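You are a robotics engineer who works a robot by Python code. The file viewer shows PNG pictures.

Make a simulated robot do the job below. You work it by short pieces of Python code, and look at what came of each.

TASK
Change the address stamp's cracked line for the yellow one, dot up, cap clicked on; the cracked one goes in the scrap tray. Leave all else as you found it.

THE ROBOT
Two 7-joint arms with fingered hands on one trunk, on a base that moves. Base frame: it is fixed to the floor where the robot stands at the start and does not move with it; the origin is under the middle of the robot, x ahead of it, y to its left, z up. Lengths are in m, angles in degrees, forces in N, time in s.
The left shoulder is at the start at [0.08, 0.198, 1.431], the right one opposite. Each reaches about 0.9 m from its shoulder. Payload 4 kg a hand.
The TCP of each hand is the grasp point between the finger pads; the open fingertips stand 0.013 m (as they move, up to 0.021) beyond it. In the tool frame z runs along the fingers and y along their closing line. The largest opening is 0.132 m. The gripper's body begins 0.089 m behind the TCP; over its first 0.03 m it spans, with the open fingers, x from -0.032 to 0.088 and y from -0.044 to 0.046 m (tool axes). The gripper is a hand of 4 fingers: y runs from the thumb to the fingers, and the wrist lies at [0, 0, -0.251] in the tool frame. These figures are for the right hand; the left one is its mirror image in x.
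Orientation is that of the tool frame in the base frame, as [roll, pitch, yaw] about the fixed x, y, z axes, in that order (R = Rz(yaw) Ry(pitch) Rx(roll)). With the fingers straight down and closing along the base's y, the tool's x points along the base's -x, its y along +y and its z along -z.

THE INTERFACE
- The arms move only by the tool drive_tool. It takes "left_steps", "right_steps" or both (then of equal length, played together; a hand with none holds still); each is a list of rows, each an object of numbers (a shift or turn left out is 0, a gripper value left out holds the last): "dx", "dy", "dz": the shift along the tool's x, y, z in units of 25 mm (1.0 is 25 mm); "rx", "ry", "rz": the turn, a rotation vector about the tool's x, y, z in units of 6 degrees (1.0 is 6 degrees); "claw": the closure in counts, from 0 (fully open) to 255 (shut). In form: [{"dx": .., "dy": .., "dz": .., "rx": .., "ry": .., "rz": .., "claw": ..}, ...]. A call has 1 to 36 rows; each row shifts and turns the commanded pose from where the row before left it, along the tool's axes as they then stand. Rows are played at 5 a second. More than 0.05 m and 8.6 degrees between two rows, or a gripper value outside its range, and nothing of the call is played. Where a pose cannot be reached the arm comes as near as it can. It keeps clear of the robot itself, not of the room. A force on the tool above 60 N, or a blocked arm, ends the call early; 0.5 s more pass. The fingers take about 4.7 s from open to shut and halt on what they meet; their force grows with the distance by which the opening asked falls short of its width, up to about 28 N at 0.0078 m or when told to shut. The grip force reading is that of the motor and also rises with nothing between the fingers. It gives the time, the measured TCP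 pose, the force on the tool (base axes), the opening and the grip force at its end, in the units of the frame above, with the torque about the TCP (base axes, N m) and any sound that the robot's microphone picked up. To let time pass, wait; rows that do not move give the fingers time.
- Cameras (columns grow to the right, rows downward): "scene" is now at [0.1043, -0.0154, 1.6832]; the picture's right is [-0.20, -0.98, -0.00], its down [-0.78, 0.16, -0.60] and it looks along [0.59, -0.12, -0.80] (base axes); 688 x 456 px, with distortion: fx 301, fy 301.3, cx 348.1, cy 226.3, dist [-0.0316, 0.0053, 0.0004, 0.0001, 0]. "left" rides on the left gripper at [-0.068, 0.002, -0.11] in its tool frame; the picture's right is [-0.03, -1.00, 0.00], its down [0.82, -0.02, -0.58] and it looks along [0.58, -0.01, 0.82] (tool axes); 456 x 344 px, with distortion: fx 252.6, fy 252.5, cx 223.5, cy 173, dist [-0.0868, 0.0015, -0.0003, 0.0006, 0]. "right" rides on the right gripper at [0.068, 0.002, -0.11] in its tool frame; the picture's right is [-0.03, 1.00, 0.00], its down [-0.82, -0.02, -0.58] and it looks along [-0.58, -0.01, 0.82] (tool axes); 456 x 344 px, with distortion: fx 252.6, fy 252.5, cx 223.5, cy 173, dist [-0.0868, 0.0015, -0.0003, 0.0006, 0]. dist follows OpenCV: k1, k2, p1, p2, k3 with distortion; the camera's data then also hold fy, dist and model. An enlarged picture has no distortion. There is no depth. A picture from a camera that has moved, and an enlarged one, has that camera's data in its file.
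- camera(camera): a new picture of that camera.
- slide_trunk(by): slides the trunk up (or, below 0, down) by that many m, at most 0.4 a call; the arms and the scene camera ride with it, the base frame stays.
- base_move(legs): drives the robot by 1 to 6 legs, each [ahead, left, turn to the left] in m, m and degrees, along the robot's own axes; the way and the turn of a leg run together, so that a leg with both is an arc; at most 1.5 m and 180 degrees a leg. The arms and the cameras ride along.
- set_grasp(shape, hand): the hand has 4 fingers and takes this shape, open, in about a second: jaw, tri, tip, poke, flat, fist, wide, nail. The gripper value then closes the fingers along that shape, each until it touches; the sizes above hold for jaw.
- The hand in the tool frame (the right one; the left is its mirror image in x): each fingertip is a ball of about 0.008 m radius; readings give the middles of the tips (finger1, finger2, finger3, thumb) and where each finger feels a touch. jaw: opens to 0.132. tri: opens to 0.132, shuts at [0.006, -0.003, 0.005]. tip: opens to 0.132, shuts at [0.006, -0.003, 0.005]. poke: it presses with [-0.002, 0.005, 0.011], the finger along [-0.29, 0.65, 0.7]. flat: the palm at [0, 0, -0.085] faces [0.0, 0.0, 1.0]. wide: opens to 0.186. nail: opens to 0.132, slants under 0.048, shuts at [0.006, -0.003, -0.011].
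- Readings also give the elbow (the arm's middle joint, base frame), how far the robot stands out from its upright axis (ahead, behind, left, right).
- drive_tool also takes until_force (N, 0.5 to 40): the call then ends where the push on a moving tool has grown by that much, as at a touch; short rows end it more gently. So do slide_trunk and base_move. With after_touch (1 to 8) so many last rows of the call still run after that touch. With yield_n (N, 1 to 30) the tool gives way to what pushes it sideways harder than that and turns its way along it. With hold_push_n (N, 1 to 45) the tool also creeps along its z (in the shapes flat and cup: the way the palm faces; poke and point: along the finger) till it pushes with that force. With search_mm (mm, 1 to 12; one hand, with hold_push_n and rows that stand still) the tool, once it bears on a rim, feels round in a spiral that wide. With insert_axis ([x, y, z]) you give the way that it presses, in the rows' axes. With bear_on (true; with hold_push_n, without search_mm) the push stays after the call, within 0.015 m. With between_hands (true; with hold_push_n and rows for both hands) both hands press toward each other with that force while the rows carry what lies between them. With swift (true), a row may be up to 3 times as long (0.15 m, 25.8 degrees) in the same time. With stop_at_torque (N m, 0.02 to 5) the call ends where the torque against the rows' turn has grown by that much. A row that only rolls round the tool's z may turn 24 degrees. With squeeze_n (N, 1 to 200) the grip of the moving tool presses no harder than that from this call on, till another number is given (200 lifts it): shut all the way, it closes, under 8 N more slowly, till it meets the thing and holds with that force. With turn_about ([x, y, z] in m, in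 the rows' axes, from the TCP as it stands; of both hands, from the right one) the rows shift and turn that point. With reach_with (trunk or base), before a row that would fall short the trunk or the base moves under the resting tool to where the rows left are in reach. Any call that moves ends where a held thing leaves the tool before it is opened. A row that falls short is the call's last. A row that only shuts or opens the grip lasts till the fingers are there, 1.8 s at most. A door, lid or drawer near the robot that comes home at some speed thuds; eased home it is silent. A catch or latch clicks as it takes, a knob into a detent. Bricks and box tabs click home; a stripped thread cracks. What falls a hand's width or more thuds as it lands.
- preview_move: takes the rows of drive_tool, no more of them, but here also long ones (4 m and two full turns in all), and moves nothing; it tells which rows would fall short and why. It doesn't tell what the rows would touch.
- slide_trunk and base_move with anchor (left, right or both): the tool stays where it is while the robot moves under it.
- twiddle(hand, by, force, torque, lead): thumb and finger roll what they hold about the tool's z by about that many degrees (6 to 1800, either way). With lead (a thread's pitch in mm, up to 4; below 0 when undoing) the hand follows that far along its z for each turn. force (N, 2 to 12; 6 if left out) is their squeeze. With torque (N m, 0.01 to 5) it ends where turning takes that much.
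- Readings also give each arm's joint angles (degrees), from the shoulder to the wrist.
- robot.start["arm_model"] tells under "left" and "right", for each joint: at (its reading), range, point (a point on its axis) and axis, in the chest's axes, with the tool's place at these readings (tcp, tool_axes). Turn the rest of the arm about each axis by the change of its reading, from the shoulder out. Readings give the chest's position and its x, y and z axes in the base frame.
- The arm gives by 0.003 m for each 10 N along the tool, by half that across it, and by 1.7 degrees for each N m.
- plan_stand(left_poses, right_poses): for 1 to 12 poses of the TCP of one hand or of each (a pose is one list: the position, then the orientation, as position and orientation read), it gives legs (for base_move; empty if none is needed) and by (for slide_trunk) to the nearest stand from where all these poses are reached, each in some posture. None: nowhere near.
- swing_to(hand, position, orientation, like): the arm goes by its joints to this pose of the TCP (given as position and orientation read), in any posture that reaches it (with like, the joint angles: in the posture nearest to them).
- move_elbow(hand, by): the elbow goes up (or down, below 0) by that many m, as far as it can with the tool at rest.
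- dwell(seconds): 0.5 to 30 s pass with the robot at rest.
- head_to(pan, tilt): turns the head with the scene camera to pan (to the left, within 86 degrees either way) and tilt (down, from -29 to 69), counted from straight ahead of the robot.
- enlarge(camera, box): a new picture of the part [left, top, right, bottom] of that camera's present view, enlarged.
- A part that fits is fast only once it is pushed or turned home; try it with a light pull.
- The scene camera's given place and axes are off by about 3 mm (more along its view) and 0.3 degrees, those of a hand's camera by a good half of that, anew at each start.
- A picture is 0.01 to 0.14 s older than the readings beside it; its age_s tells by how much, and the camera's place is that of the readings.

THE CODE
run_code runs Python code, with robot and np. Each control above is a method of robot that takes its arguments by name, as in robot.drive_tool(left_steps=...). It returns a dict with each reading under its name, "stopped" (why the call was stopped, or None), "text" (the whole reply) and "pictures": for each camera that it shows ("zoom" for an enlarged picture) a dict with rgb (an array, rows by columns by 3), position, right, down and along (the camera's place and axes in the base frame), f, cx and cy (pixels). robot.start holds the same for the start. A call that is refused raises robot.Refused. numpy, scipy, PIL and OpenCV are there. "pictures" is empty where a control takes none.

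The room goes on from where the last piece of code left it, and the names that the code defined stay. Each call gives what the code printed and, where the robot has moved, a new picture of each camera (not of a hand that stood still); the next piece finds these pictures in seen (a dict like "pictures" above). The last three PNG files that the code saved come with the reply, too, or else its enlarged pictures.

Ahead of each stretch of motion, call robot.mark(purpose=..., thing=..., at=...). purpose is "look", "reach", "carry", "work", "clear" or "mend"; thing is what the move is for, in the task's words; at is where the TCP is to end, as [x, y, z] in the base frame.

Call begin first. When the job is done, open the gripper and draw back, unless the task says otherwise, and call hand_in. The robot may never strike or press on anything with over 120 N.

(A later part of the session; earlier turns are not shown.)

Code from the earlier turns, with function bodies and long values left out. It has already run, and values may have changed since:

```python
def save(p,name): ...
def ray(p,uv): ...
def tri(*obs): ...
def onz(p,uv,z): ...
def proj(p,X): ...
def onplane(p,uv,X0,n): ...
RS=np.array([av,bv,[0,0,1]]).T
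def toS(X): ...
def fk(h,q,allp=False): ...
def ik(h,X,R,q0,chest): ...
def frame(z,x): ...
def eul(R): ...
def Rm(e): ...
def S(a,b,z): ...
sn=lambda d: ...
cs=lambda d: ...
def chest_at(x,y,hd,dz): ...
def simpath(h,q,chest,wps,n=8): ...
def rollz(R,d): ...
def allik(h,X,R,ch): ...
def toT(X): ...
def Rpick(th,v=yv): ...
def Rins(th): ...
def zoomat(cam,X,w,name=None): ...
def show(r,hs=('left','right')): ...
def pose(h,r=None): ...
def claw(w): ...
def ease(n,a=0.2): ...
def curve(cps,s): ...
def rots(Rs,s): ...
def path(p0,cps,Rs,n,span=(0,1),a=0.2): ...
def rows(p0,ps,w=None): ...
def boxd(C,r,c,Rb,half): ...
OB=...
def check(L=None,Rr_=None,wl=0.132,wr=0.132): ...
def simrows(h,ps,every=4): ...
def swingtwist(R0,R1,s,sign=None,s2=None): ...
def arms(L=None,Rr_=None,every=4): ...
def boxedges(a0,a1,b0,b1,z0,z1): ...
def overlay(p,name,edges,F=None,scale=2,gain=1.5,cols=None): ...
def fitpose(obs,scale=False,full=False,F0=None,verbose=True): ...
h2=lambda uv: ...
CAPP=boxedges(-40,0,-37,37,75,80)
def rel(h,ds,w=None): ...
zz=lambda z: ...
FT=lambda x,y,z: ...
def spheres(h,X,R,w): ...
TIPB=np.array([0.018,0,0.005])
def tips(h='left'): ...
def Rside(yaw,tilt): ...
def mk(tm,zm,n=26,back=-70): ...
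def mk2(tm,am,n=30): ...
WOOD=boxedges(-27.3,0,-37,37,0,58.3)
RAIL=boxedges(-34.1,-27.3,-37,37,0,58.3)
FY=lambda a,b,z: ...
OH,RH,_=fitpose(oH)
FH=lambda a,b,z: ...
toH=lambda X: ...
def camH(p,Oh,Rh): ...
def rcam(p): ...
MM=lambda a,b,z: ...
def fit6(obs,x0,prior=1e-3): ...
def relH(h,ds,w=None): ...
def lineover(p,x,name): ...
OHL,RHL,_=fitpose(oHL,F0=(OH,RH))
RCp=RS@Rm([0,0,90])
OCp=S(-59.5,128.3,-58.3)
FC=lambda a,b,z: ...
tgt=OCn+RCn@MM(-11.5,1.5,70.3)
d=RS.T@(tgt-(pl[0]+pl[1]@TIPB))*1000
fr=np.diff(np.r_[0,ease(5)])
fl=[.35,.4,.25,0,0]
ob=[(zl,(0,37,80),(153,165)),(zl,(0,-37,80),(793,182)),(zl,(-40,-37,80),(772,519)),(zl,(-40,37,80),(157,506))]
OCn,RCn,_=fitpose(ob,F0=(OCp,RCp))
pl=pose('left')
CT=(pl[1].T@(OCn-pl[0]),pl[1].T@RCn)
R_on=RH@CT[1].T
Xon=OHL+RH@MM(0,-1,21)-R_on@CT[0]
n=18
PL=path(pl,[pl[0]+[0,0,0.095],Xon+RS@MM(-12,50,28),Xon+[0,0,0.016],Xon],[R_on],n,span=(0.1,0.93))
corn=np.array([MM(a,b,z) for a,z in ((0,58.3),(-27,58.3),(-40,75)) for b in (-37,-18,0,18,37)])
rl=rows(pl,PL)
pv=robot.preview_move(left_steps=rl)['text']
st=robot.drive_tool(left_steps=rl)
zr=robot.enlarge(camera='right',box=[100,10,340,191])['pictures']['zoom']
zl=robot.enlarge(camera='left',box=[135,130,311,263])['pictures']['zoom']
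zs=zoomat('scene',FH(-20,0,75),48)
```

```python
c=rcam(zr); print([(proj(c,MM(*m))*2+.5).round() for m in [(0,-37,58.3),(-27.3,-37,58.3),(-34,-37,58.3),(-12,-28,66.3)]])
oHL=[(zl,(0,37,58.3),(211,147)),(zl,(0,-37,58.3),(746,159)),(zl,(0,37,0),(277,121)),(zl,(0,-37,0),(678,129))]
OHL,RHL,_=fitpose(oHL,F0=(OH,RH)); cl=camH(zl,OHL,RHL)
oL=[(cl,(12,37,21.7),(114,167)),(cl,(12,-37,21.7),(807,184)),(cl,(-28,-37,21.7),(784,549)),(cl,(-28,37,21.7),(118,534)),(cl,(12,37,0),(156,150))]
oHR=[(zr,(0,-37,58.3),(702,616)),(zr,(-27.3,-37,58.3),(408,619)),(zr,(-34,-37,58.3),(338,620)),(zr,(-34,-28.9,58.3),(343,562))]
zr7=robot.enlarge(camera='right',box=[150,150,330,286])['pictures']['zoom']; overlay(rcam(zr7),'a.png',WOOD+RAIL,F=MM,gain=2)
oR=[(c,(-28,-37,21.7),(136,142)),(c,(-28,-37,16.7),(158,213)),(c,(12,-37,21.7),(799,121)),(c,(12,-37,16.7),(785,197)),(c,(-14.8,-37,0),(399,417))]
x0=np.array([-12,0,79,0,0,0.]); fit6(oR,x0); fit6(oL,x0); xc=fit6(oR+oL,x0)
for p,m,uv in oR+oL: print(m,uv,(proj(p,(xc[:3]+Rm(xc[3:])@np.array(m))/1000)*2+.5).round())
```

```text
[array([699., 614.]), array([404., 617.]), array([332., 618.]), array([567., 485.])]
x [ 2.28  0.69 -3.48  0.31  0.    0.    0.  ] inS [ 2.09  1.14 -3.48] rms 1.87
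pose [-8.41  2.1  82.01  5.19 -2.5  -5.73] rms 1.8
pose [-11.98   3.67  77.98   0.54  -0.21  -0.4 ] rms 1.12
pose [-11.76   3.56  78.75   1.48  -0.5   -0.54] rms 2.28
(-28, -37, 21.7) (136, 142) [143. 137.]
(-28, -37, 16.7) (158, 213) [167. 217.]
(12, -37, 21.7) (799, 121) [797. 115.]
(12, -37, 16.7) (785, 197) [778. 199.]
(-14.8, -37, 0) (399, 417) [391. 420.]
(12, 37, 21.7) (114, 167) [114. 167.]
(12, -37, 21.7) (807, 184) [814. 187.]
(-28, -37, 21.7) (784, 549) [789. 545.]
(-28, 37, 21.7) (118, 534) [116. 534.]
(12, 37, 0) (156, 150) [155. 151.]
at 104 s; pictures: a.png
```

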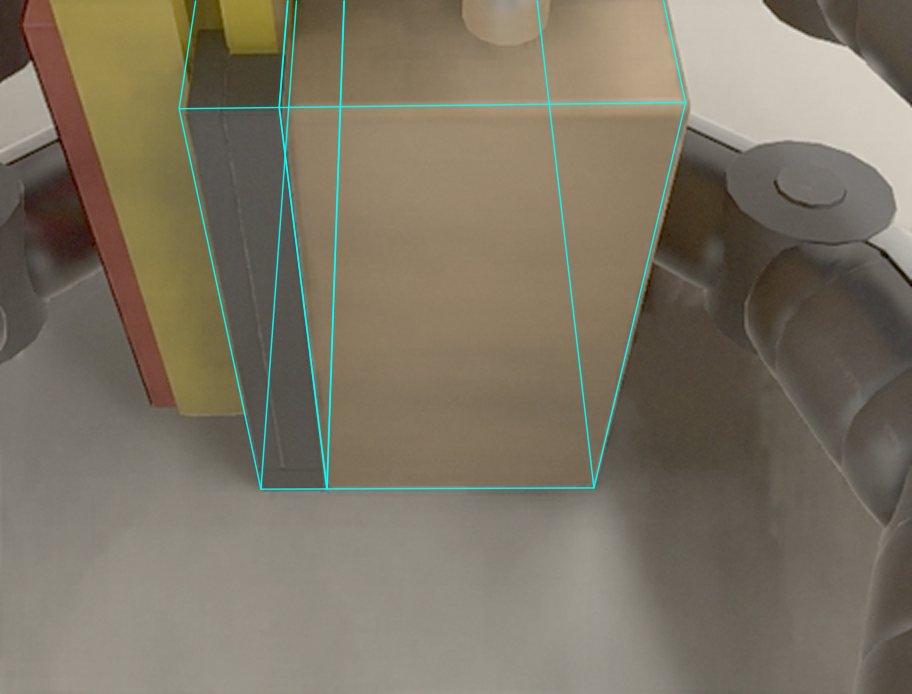

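```python
st=robot.drive_tool(left_steps=relH('left',[(0,-1.5,-2.5),(0,-1.4,-4.5),(0,-0.5,-3.3)])); show(st,('left',))
zr=robot.enlarge(camera='right',box=[130,60,310,196])['pictures']['zoom']; overlay(zr,'a.png',[],gain=2.2)
zl=robot.enlarge(camera='left',box=[148,130,224,187])['pictures']['zoom']; overlay(zl,'b.png',[],gain=2)
zl2=robot.enlarge(camera='left',box=[224,130,300,187])['pictures']['zoom']; overlay(zl2,'c.png',[],gain=2)
```

```text
t 106.7 stopped None
left S [ 2.4 -3.1 94.9] [0.7518, -0.109, 0.8944] [179.9, 28.1, 168.3] F [-0.2, -0.1, 0.8] T [-0.01, 0.0, 0.04] w 0.0508 g 0.0 q [-43.6, 0.5, 48.4, 64.6, 130.9, 108.2, -95.8]
   left_fingertips: [[-0.018, 0.0275, 0.0052], [0.0193, 0.0415, 0.0078], [0.0182, -0.0422, 0.0068], [-0.0176, -0.0282, 0.0046]]
   left_touch: [-, [0.0178, 0.0365, 0.0069], [0.0178, -0.0368, 0.0072], -]
   right_touch: [[0.0178, 0.0232, 0.0029], [-0.0176, 0.0239, 0.0049], [-0.0184, -0.0226, 0.0034], [0.0181, -0.0221, 0.0045]]
   left joints allow a turn about the tool's z of: [80.0, -270.0]
at 108 s; pictures: scene, left, a.png, b.png, c.png
```

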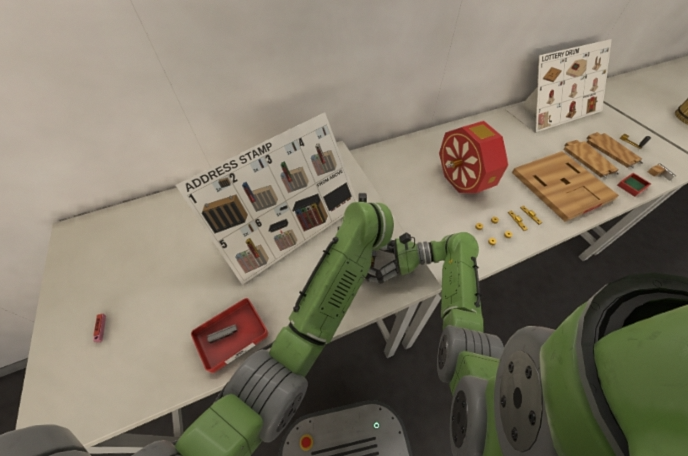

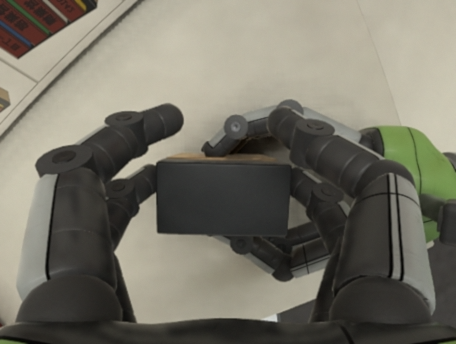

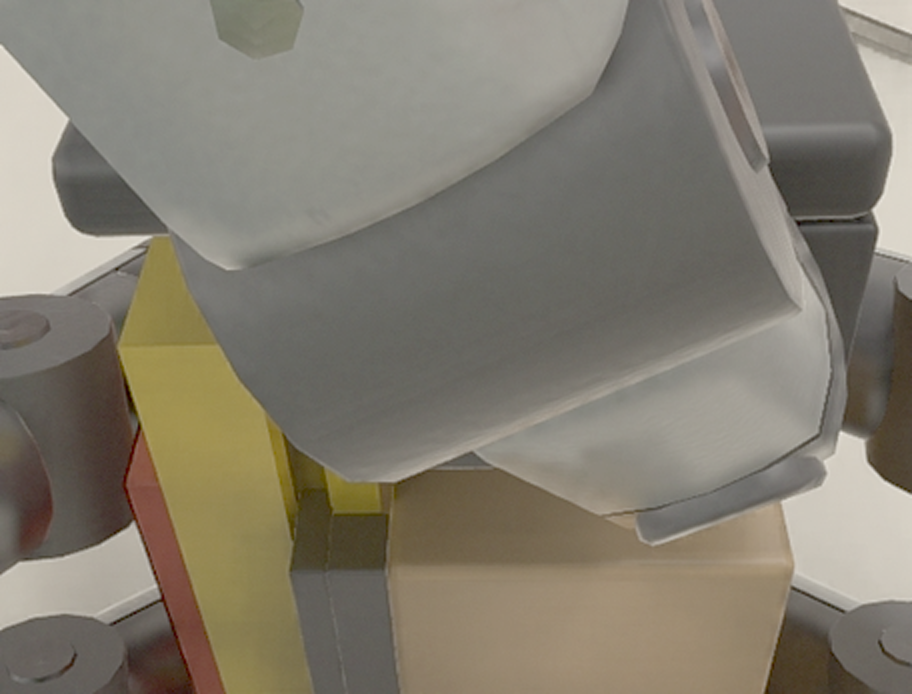

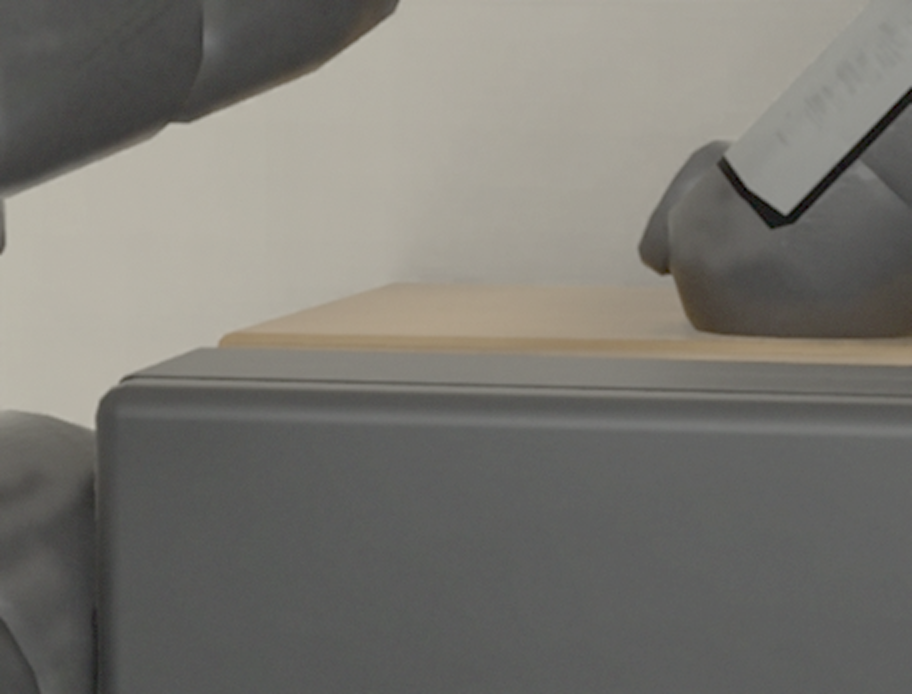

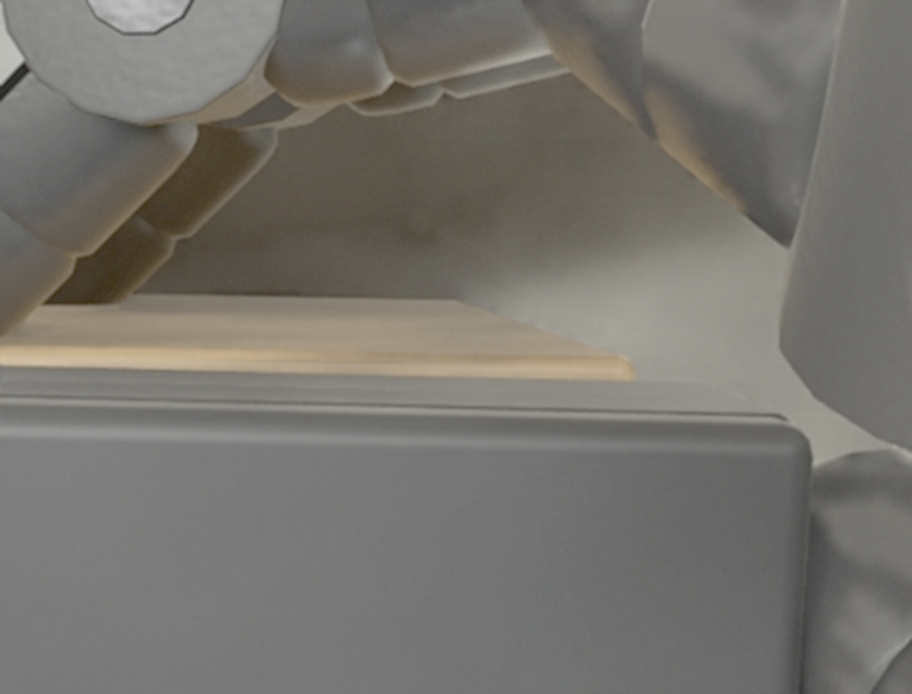

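```python
oHL=[(zl,(0,37,58.3),(217,336)),(zl2,(0,-37,58.3),(636,359)),(zl,(0,37,0),(393,283)),(zl2,(0,-37,0),(459,300))]
for full in (False,True):
    OHL,RHL,_=fitpose(oHL,F0=(OH,RH),full=full); cl=camH(zl,OHL,RHL); cl2=camH(zl2,OHL,RHL)
    oL=[(cl,(12,37,20.5),(95,385)),(cl2,(12,-37,20.5),(813,423)),(cl,(12,37,0),(196,349)),(cl2,(12,-37,0),(710,383)),(cl,(12,37,16.5),(118,378)),(cl2,(12,-37,16.5),(788,415))]
    c=rcam(zr); oR=[(c,(-28,-37,20.5),(52,160)),(c,(12,-37,20.5),(893,142)),(c,(12,-37,16.5),(880,219))]
    x0=np.array([-12,0,68,0,0,0.]); fit6(oL,x0,prior=.05); xc=fit6(oR+oL,x0)
```

```text
x [ 1.7  -0.03 -3.05  0.54  0.    0.    0.  ] inS [ 1.67  0.32 -3.05] rms 1.2
pose [-12.2   -1.16  69.29  -0.57  -0.5   -0.32] rms 0.78
pose [-12.21  -1.15  69.2    0.47  -0.23  -0.29] rms 1.92
x [ 1.74 -0.11 -3.05  0.55  0.   -0.13 -0.09] inS [ 1.73  0.25 -3.05] rms 1.13
pose [-12.15  -1.25  69.31  -0.44  -0.41  -0.33] rms 0.78
pose [-12.16  -1.24  69.22   0.47  -0.21  -0.32] rms 1.67
at 108 s; pictures: none, as the robot has not moved
```

```python
robot.mark(purpose='work',thing='cap',at=list(map(float,pose('left')[0]+RH@MM(.2,1.1,-11))))
st=robot.drive_tool(left_steps=relH('left',[(.2,1.0,-1.8),(0,0.1,-1.6)]+[(0,0,-1.4)]*7),until_force=6); show(st)
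zr=robot.enlarge(camera='right',box=[130,80,310,216])['pictures']['zoom']; overlay(rcam(zr),'a.png',CAPP,F=MM,gain=2.2)
zl=robot.enlarge(camera='left',box=[135,110,311,243])['pictures']['zoom']; overlay(zl,'b.png',[],gain=2)
```

```text
t 110.4 stopped stopped in row 9 (left hand): the force on the tool changed by as much as was asked; the commanded pose now lies on the row's line, as far along as the tool got
left S [ 2.7 -2.6 86.6] [0.7522, -0.1085, 0.8861] [-180.0, 28.0, 168.3] F [0.9, -1.1, 0.8] T [0.0, -0.03, 0.01] w 0.0508 g 0.1 q [-43.3, 0.3, 47.3, 64.7, 131.8, 106.7, -94.9]
right S [-24.9  -7.4  32.7] [0.7242, -0.108, 0.8322] [-179.6, -76.7, 78.5] F [0.8, 0.9, 1.0] T [0.0, -0.04, -0.02] w 0.0408 g 28.0 q [25.4, 0.0, 29.3, 49.9, 118.5, -126.2, 30.5]
   left_fingertips: [[-0.018, 0.0275, 0.0052], [0.0193, 0.0415, 0.0078], [0.0182, -0.0422, 0.0068], [-0.0176, -0.0282, 0.0046]]
   left_touch: [-, [0.018, 0.0377, 0.0069], [0.0171, -0.0371, 0.0071], -]
   right_fingertips: [[0.0173, 0.027, 0.0038], [-0.0175, 0.0274, 0.0055], [-0.0177, -0.0273, 0.0043], [0.0176, -0.0256, 0.0035]]
   right_touch: [[0.0181, 0.0224, 0.0038], [-0.0186, 0.0229, 0.0048], [-0.0184, -0.0216, 0.0039], [0.0179, -0.0214, 0.0043]]
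   left joints allow a turn about the tool's z of: [80.0, -270.0]
   stopped in row 9 (left hand): the force on the tool changed by as much as was asked; the commanded pose now lies on the row's line, as far along as the tool got
at 111 s; pictures: scene, left, a.png, b.png
```

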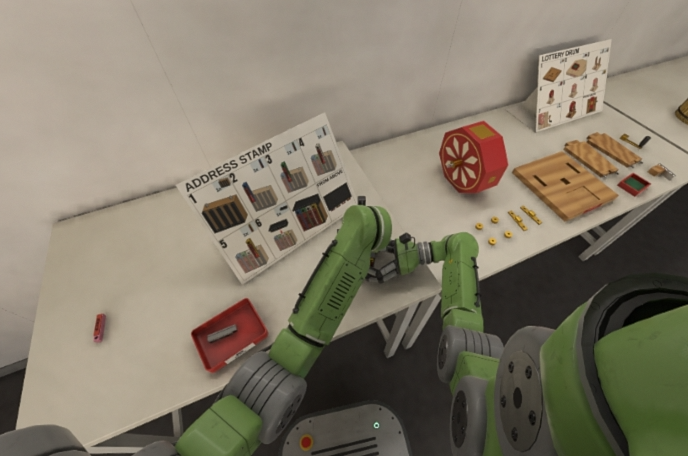

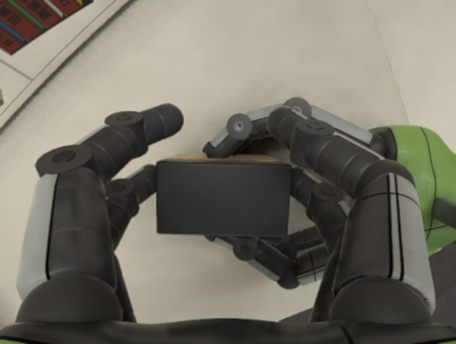

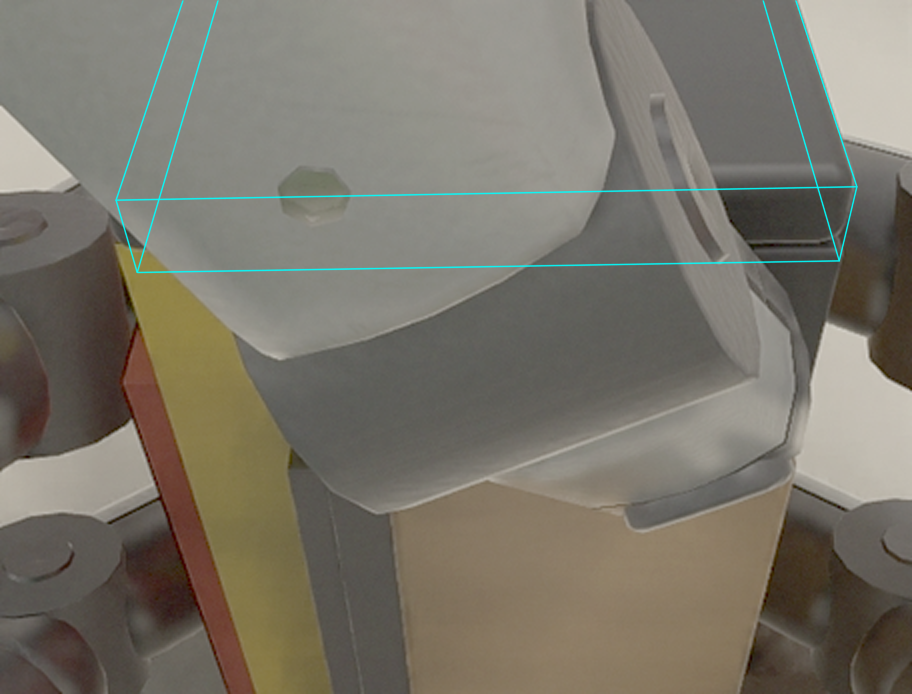

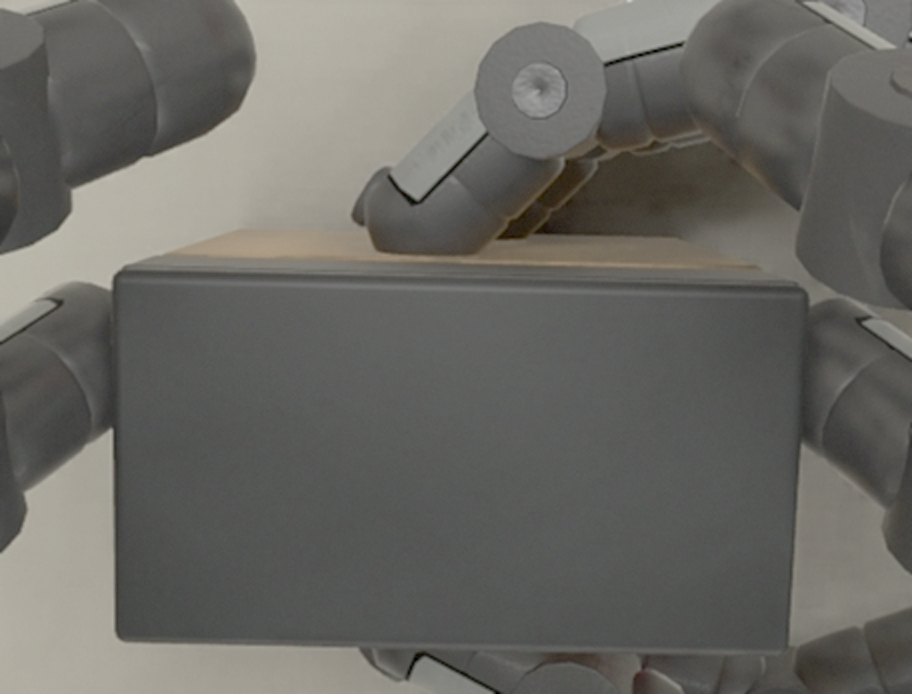

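```python
st=robot.drive_tool(left_steps=relH('left',[(0,0,-1.0)]*9),until_force=22); show(st)
zr=robot.enlarge(camera='right',box=[130,80,310,216])['pictures']['zoom']; overlay(rcam(zr),'a.png',CAPP,F=MM,gain=2.2)
zl=robot.enlarge(camera='left',box=[135,110,311,243])['pictures']['zoom']; overlay(zl,'b.png',[],gain=2)
```

```text
t 115.0 stopped None
left S [ 0.2 -3.4 83.5] [0.7496, -0.1088, 0.883] [180.0, 28.2, 168.3] F [0.5, 0.8, 13.0] T [0.12, 0.15, 0.01] w 0.0509 g 0.1 q [-43.4, 0.5, 46.8, 64.7, 132.2, 105.8, -94.4]
right S [-25.1  -7.6  32.8] [0.724, -0.1081, 0.8323] [-179.6, -76.7, 78.5] F [1.2, -1.2, 0.1] T [0.03, 0.03, -0.03] w 0.0408 g 28.1 q [25.4, 0.2, 29.1, 49.8, 118.5, -126.2, 30.4]
   left_fingertips: [[-0.018, 0.0275, 0.0052], [0.0177, 0.0416, 0.0075], [0.0179, -0.0411, 0.0059], [-0.0176, -0.0282, 0.0046]]
   left_touch: [-, [0.0176, 0.0366, 0.0074], [0.0175, -0.0373, 0.0064], -]
   right_fingertips: [[0.0173, 0.027, 0.0038], [-0.0175, 0.0274, 0.0055], [-0.0177, -0.0273, 0.0043], [0.0176, -0.0256, 0.0035]]
   right_touch: [[0.0181, 0.0234, 0.0037], [-0.0188, 0.0232, 0.0052], [-0.018, -0.022, 0.0037], [0.018, -0.0212, 0.0043]]
   left joints allow a turn about the tool's z of: [80.0, -270.0]
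   heard: snap
at 116 s; pictures: scene, a.png, b.png
```

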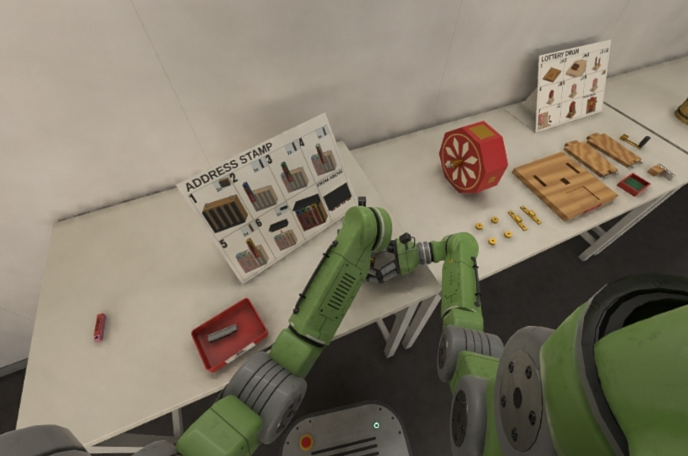

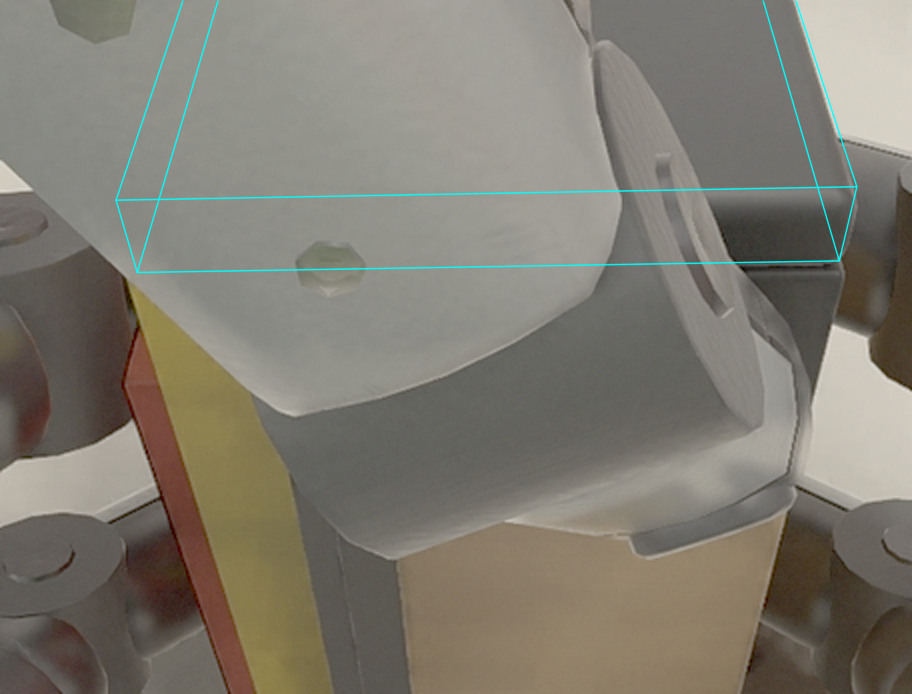

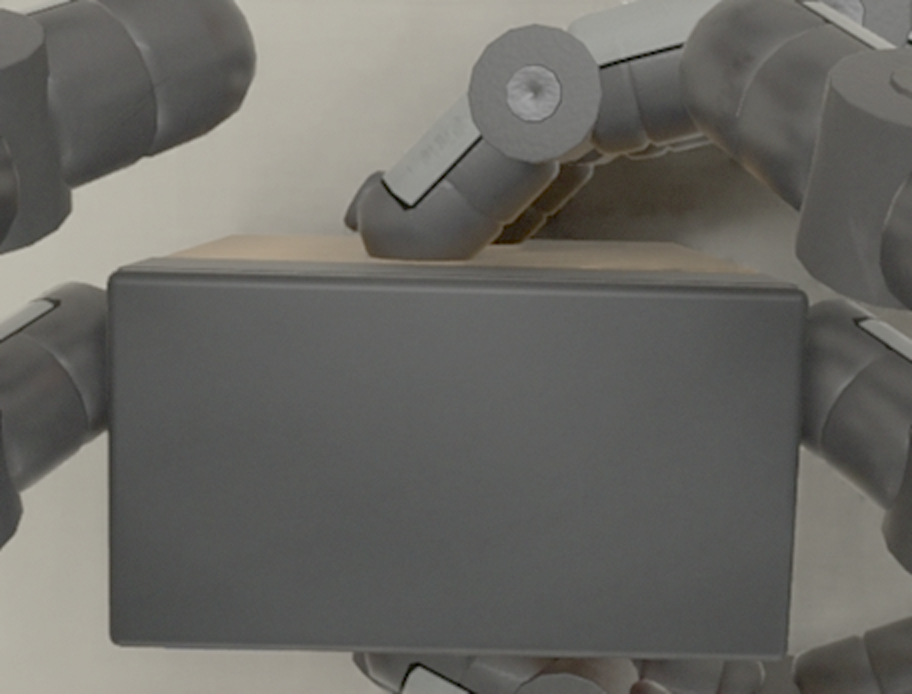

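```python
robot.mark(purpose='work',thing='cap, light pull to check the fit',at=list(map(float,pose('left')[0]+[0,0,0.002])))
st=robot.drive_tool(left_steps=relH('left',[(0,0,2.5),(0,0,2.5),(0,0,1.5),(0,0,1.0),(0,0,0),(0,0,0),(0,0,0)])); show(st)
zr=robot.enlarge(camera='right',box=[130,80,310,216])['pictures']['zoom']; overlay(rcam(zr),'a.png',CAPP,F=MM,gain=2.2)
```

```text
t 117.2 stopped None
left S [ 1.8 -1.7 84.1] [0.7515, -0.1075, 0.8836] [179.9, 28.1, 168.3] F [2.4, -1.9, 1.9] T [0.01, -0.01, 0.02] w 0.0505 g 0.0 q [-43.4, 0.3, 47.2, 64.7, 131.9, 106.4, -94.7]
right S [-25.   -7.4  32.7] [0.7241, -0.108, 0.8322] [-179.6, -76.7, 78.7] F [-1.4, 0.5, 0.6] T [0.02, -0.06, 0.01] w 0.0408 g 27.9 q [25.4, 0.0, 29.3, 50.0, 118.5, -126.2, 30.5]
   left_mean force: [0.87, -1.3, 2.03]
   left_fingertips: [[-0.018, 0.0275, 0.0052], [0.0183, 0.041, 0.0074], [0.0185, -0.0418, 0.0069], [-0.0176, -0.0282, 0.0046]]
   left_touch: [-, [0.018, 0.0372, 0.007], [0.018, -0.037, 0.0065], -]
   right_mean force: [-1.1, 0.62, -0.15]
   right_fingertips: [[0.0173, 0.027, 0.0038], [-0.0175, 0.0274, 0.0055], [-0.0177, -0.0273, 0.0043], [0.0176, -0.0256, 0.0035]]
   right_touch: [[0.0179, 0.0226, 0.0043], [-0.0178, 0.0226, 0.005], [-0.0176, -0.0219, 0.0036], [0.0181, -0.0219, 0.0035]]
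   left joints allow a turn about the tool's z of: [80.0, -270.0]
at 117 s; pictures: scene, a.png
```

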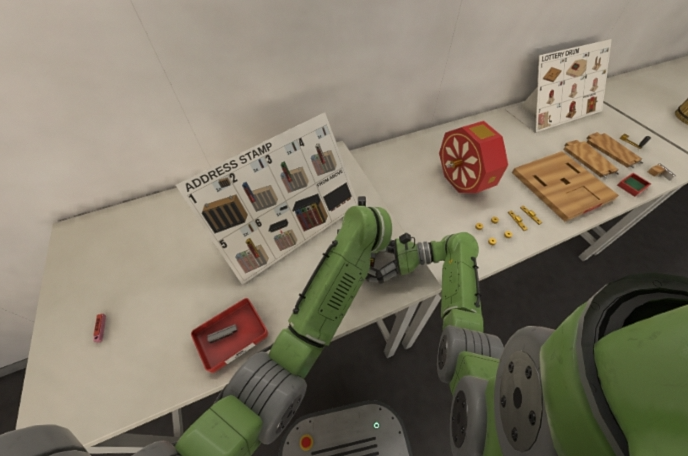

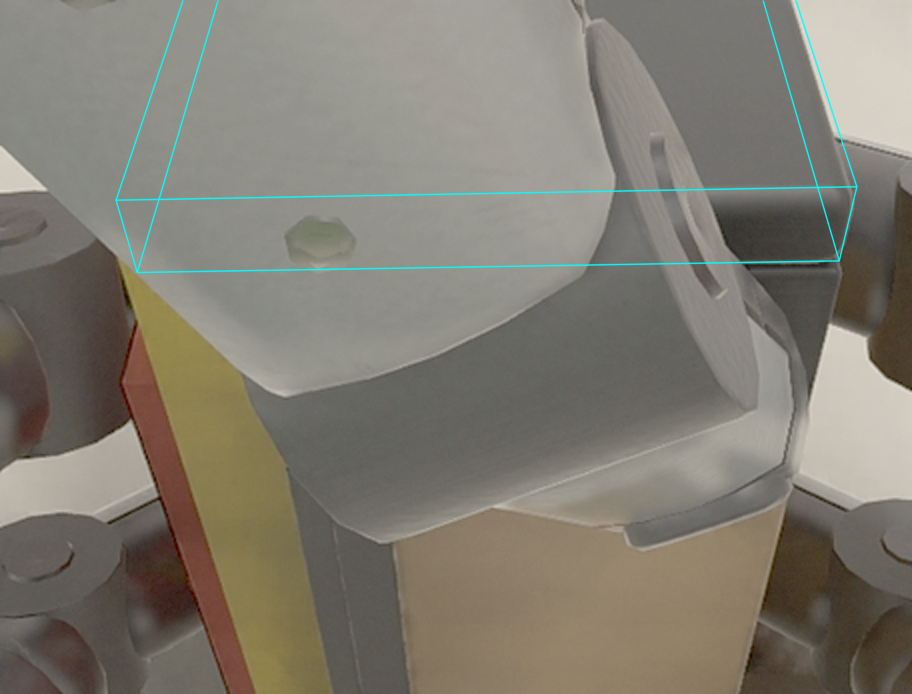

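```python
st=robot.drive_tool(left_steps=relH('left',[(0,0,1.3),(0,0,1.2),(0,0,1.0),(0,0,0),(0,0,0),(0,0,0)])); show(st)
zr=robot.enlarge(camera='right',box=[130,80,310,216])['pictures']['zoom']; overlay(rcam(zr),'a.png',CAPP,F=MM,gain=2.2)
```

```text
t 120.6 stopped None
left S [ 2.6 -0.8 85.5] [0.7524, -0.1067, 0.885] [179.9, 27.9, 168.4] F [1.0, -1.7, -3.4] T [-0.07, -0.03, -0.01] w 0.0505 g 0.0 q [-43.3, 0.4, 47.3, 64.6, 131.8, 106.7, -94.9]
right S [-22.6  -5.5  32.6] [0.7268, -0.1066, 0.8321] [179.9, -76.6, 79.1] F [-0.5, 1.1, 2.4] T [0.02, -0.11, 0.0] w 0.0409 g 28.3 q [25.4, -0.1, 29.4, 50.1, 118.6, -126.2, 30.6]
   left_mean force: [1.06, -1.43, -3.26]
   left_fingertips: [[-0.018, 0.0275, 0.0052], [0.0183, 0.041, 0.0074], [0.0185, -0.0418, 0.0069], [-0.0176, -0.0282, 0.0046]]
   left_touch: [-, [0.0182, 0.0368, 0.0065], [0.0181, -0.0371, 0.0074], -]
   right_mean force: [-1.19, 1.38, 1.53]
   right_fingertips: [[0.0173, 0.027, 0.0038], [-0.0177, 0.0271, 0.004], [-0.0177, -0.0273, 0.0043], [0.0179, -0.0268, 0.005]]
   right_touch: [[0.0182, 0.0227, 0.0041], [-0.0187, 0.023, 0.0051], [-0.0179, -0.022, 0.0043], [0.0179, -0.0224, 0.0034]]
   left joints allow a turn about the tool's z of: [80.0, -270.0]
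at 121 s; pictures: scene, a.png
```

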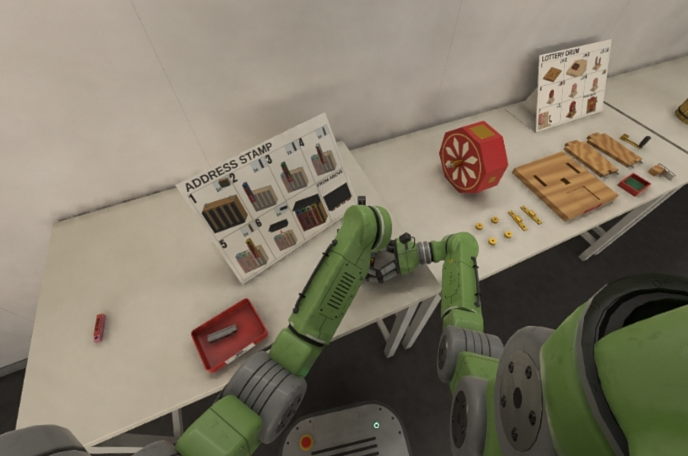

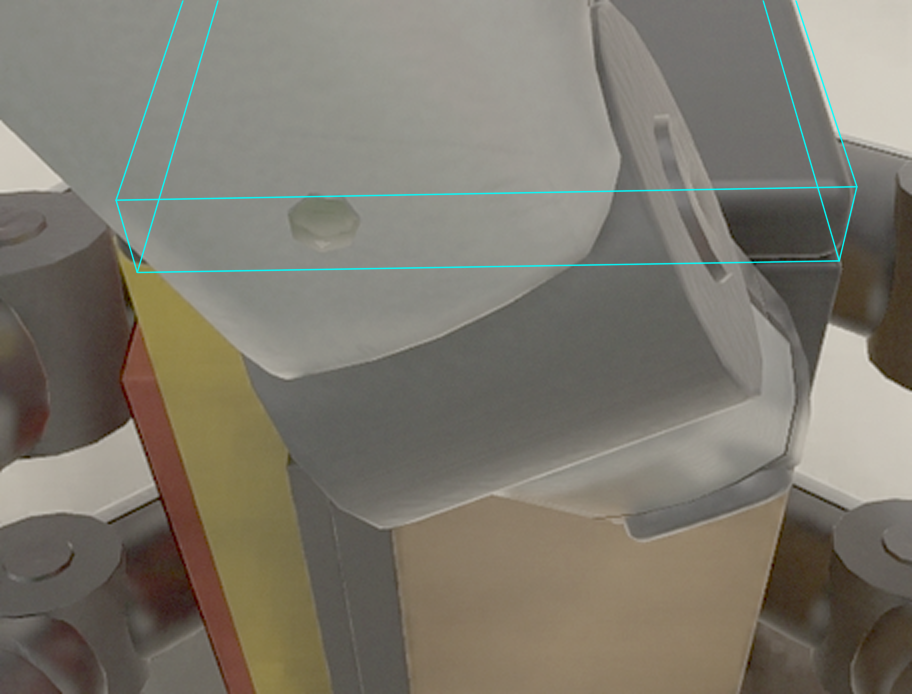

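```python
OB['capon']=(FH(-20,1,68),RH,np.array([.020,.037,.011]))
pl,pr=pose('left'),pose('right'); n=11
p1=(pl[0]-[0,0,0.0018],pl[1])
PL=[p1,p1,p1]+path(p1,[pl[0]+[0,0,0.06],pl[0]+RS@MM(-70,130,85)],[pl[1]],n)
PR=[pr,pr,pr]+path(pr,[pr[0]+RS@MM(0,-50,14),pr[0]+RS@MM(-5,-95,75)],[pr[1]],n)
wl=[0.04,0.086,0.086]+[0.086]*n; wr=[0.027,0.027,0.066]+[0.066]*n
check(PL[2:],PR[2:],0.086,0.066); arms(PL,PR,6)
rl,rr=rows(pl,PL,wl),rows(pr,PR,wr); pv=robot.preview_move(left_steps=rl,right_steps=rr)['text']; print(pv, PR[-1][0]-pr[1][:,2]*.251)
if pv.startswith('every'):
    robot.mark(purpose='clear',thing='address stamp',at=list(map(float,PL[-1][0])))
    st=robot.drive_tool(left_steps=rl[:3],right_steps=rr[:3]); show(st)
    if st['left_gripper_width']>0.079 and st['right_gripper_width']>0.056:
        st=robot.drive_tool(left_steps=rl[3:],right_steps=rr[3:]); show(st)
```

```text
{'l_stamp': (10, 0), 'l_card': (105, 0), 'l_table': (63, 0), 'l_lines': (18, 1), 'l_trN': (174, 11), 'l_trF': (158, 11), 'l_trR': (157, 11), 'l_trL': (265, 11), 'l_capon': (4, 1), 'r_stamp': (11, 3), 'r_card': (116, 0), 'r_table': (6, 0), 'r_lines': (9, 0), 'r_trN': (254, 0), 'r_trF': (274, 0), 'r_trR': (254, 0), 'r_trL': (397, 0), 'r_capon': (13, 4), 'hands': (8, 0)}
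0 [-43.   1.  47.  64. 132. 106. -95.] [  25.    0.   29.   50.  118. -126.   30.] [0.0, 0.0]
6 [ -41.   -5.   56.   69.  128.  117. -104.] [  30.    0.   32.   49.  123. -135.   37.] [0.0, 0.0]
12 [ -31.  -26.   69.   85.  126.  127. -120.] [  37.   -3.   45.   46.  139. -153.   56.] [0.0, 0.0]
13 [ -30.  -27.   69.   86.  126.  127. -120.] [  38.   -3.   45.   45.  139. -154.   57.] [0.0, 0.0]
arm gap (0.156, 0)
every row is in reach
left fingertips at the last pose, as now bent (base frame): [[0.731, 0.058, 0.976], [0.703, 0.077, 0.957], [0.687, -0.004, 0.957], [0.72, 0.003, 0.976]]
right fingertips at the last pose, as now bent (base frame): [[0.731, -0.197, 0.923], [0.729, -0.205, 0.888], [0.676, -0.195, 0.888], [0.679, -0.187, 0.923]] [ 0.6572 -0.4386  0.9653]
t 127.3 stopped None
left S [ 2.5 -0.6 85.4] [0.7524, -0.1065, 0.8849] [179.8, 27.9, 168.3] F [-0.2, -1.2, -0.9] T [0.04, 0.03, 0.01] w 0.0842 g 0.1 q [-43.3, 0.5, 47.3, 64.6, 131.8, 106.7, -95.0]
right S [-23.9  -5.6  32.8] [0.7255, -0.1064, 0.8323] [-179.4, -76.7, 78.3] F [0.2, -0.1, -0.2] T [0.0, 0.01, -0.04] w 0.0652 g 0.1 q [25.4, 0.0, 29.3, 50.0, 118.5, -126.2, 30.6]
   left_mean force: [-0.01, -0.19, 0.04]
   left_fingertips: [[-0.0174, 0.0506, 0.005], [0.018, 0.0514, 0.0048], [0.0181, -0.0517, 0.0049], [-0.0182, -0.0507, 0.0047]]
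   right_mean force: [-0.09, -0.26, 0.1]
   right_fingertips: [[0.0179, 0.0411, 0.0046], [-0.0175, 0.0416, 0.0046], [-0.0182, -0.0408, 0.0047], [0.0177, -0.0409, 0.0048]]
   left joints allow a turn about the tool's z of: [80.0, -270.0]
   right joints allow a turn about the tool's z of: [160.0, -200.0]
t 130.1 stopped None
left S [-67.5 128.1 173.7] [0.7082, 0.0332, 0.9732] [179.8, 27.9, 168.3] F [0.2, 0.9, -0.9] T [-0.01, 0.01, 0.01] w 0.0842 g 0.1 q [-30.3, -26.8, 69.9, 85.7, 125.7, 127.5, -120.8]
right S [ -28.8 -100.5  106.9] [0.7026, -0.1986, 0.9064] [-179.4, -76.7, 78.3] F [-0.6, -0.2, 0.0] T [0.0, 0.04, -0.01] w 0.0647 g 0.1 q [37.7, -2.8, 45.5, 45.0, 139.6, -154.4, 56.6]
   left_fingertips: [[-0.0174, 0.0506, 0.005], [0.018, 0.0514, 0.0048], [0.0181, -0.0517, 0.0049], [-0.0182, -0.0507, 0.0047]]
   right_fingertips: [[0.0179, 0.0411, 0.0046], [-0.0175, 0.0416, 0.0046], [-0.0182, -0.0408, 0.0047], [0.0177, -0.0409, 0.0048]]
   left joints allow a turn about the tool's z of: [60.0, -320.0]
   right joints allow a turn about the tool's z of: [140.0, -240.0]
at 130 s; pictures: scene, right, left
```

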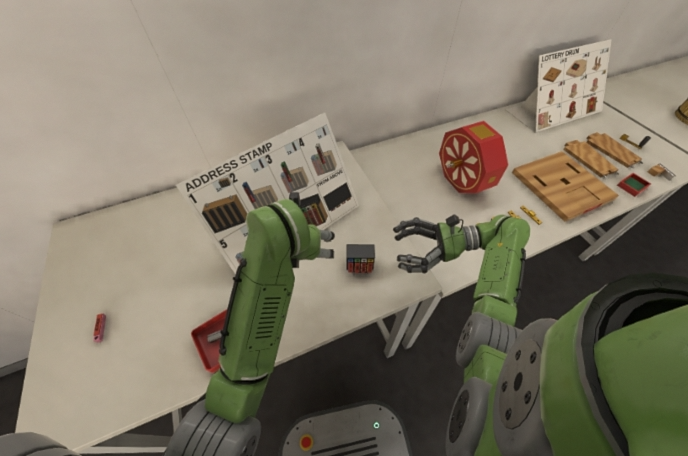

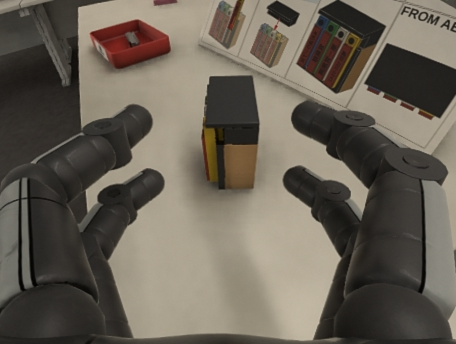

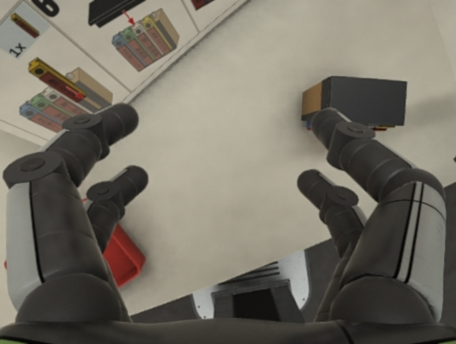

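```python
overlay(zoomat('scene',S(-22,0,45),50),'a.png',[],scale=1)
overlay(robot.enlarge(camera='right',box=[165,100,295,198])['pictures']['zoom'],'b.png',[],gain=2)
overlay(robot.enlarge(camera='right',box=[80,0,190,83])['pictures']['zoom'],'c.png',[],scale=1)
```

```text
at 130 s; pictures: a.png, b.png, c.png
```

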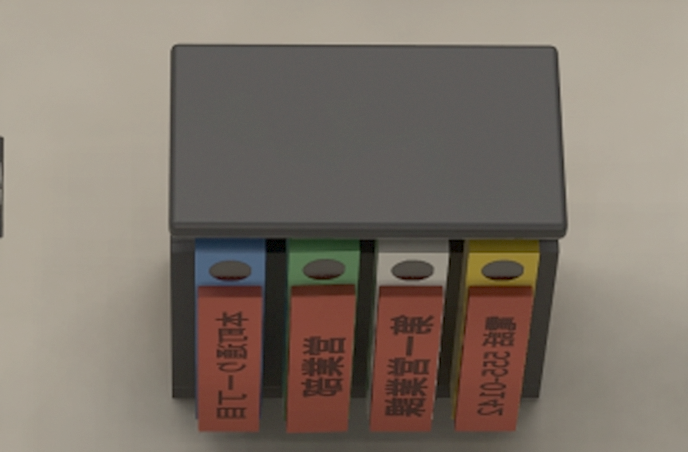

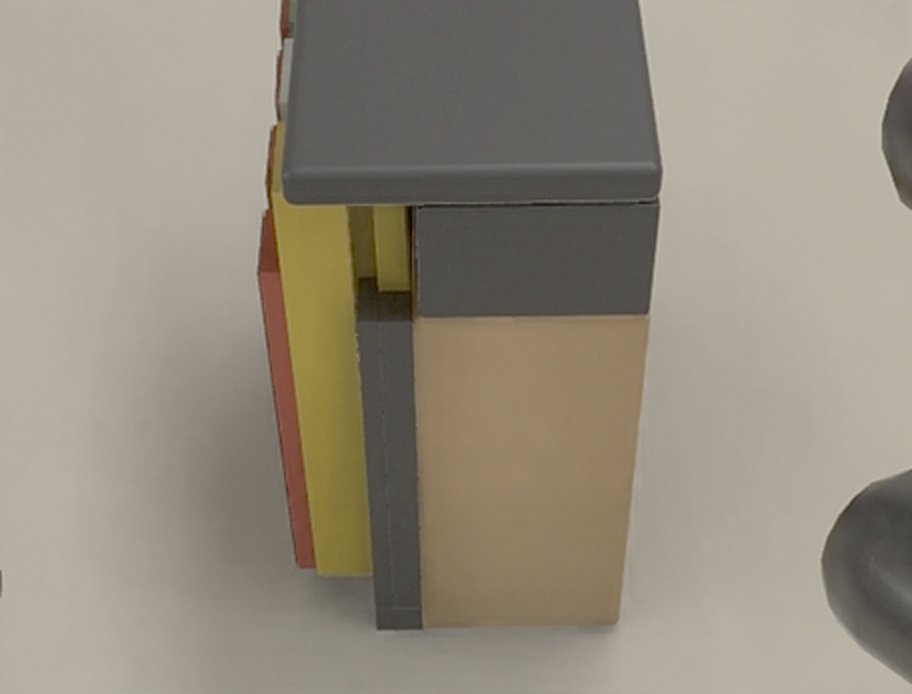

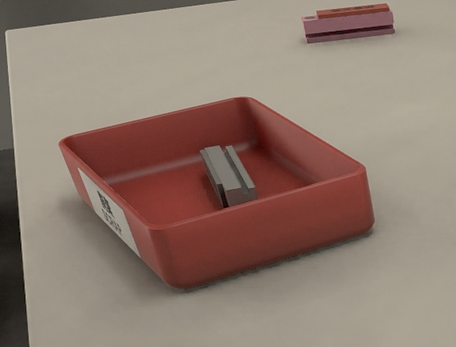

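Request:
hand_in()

```text
Handed in.
```

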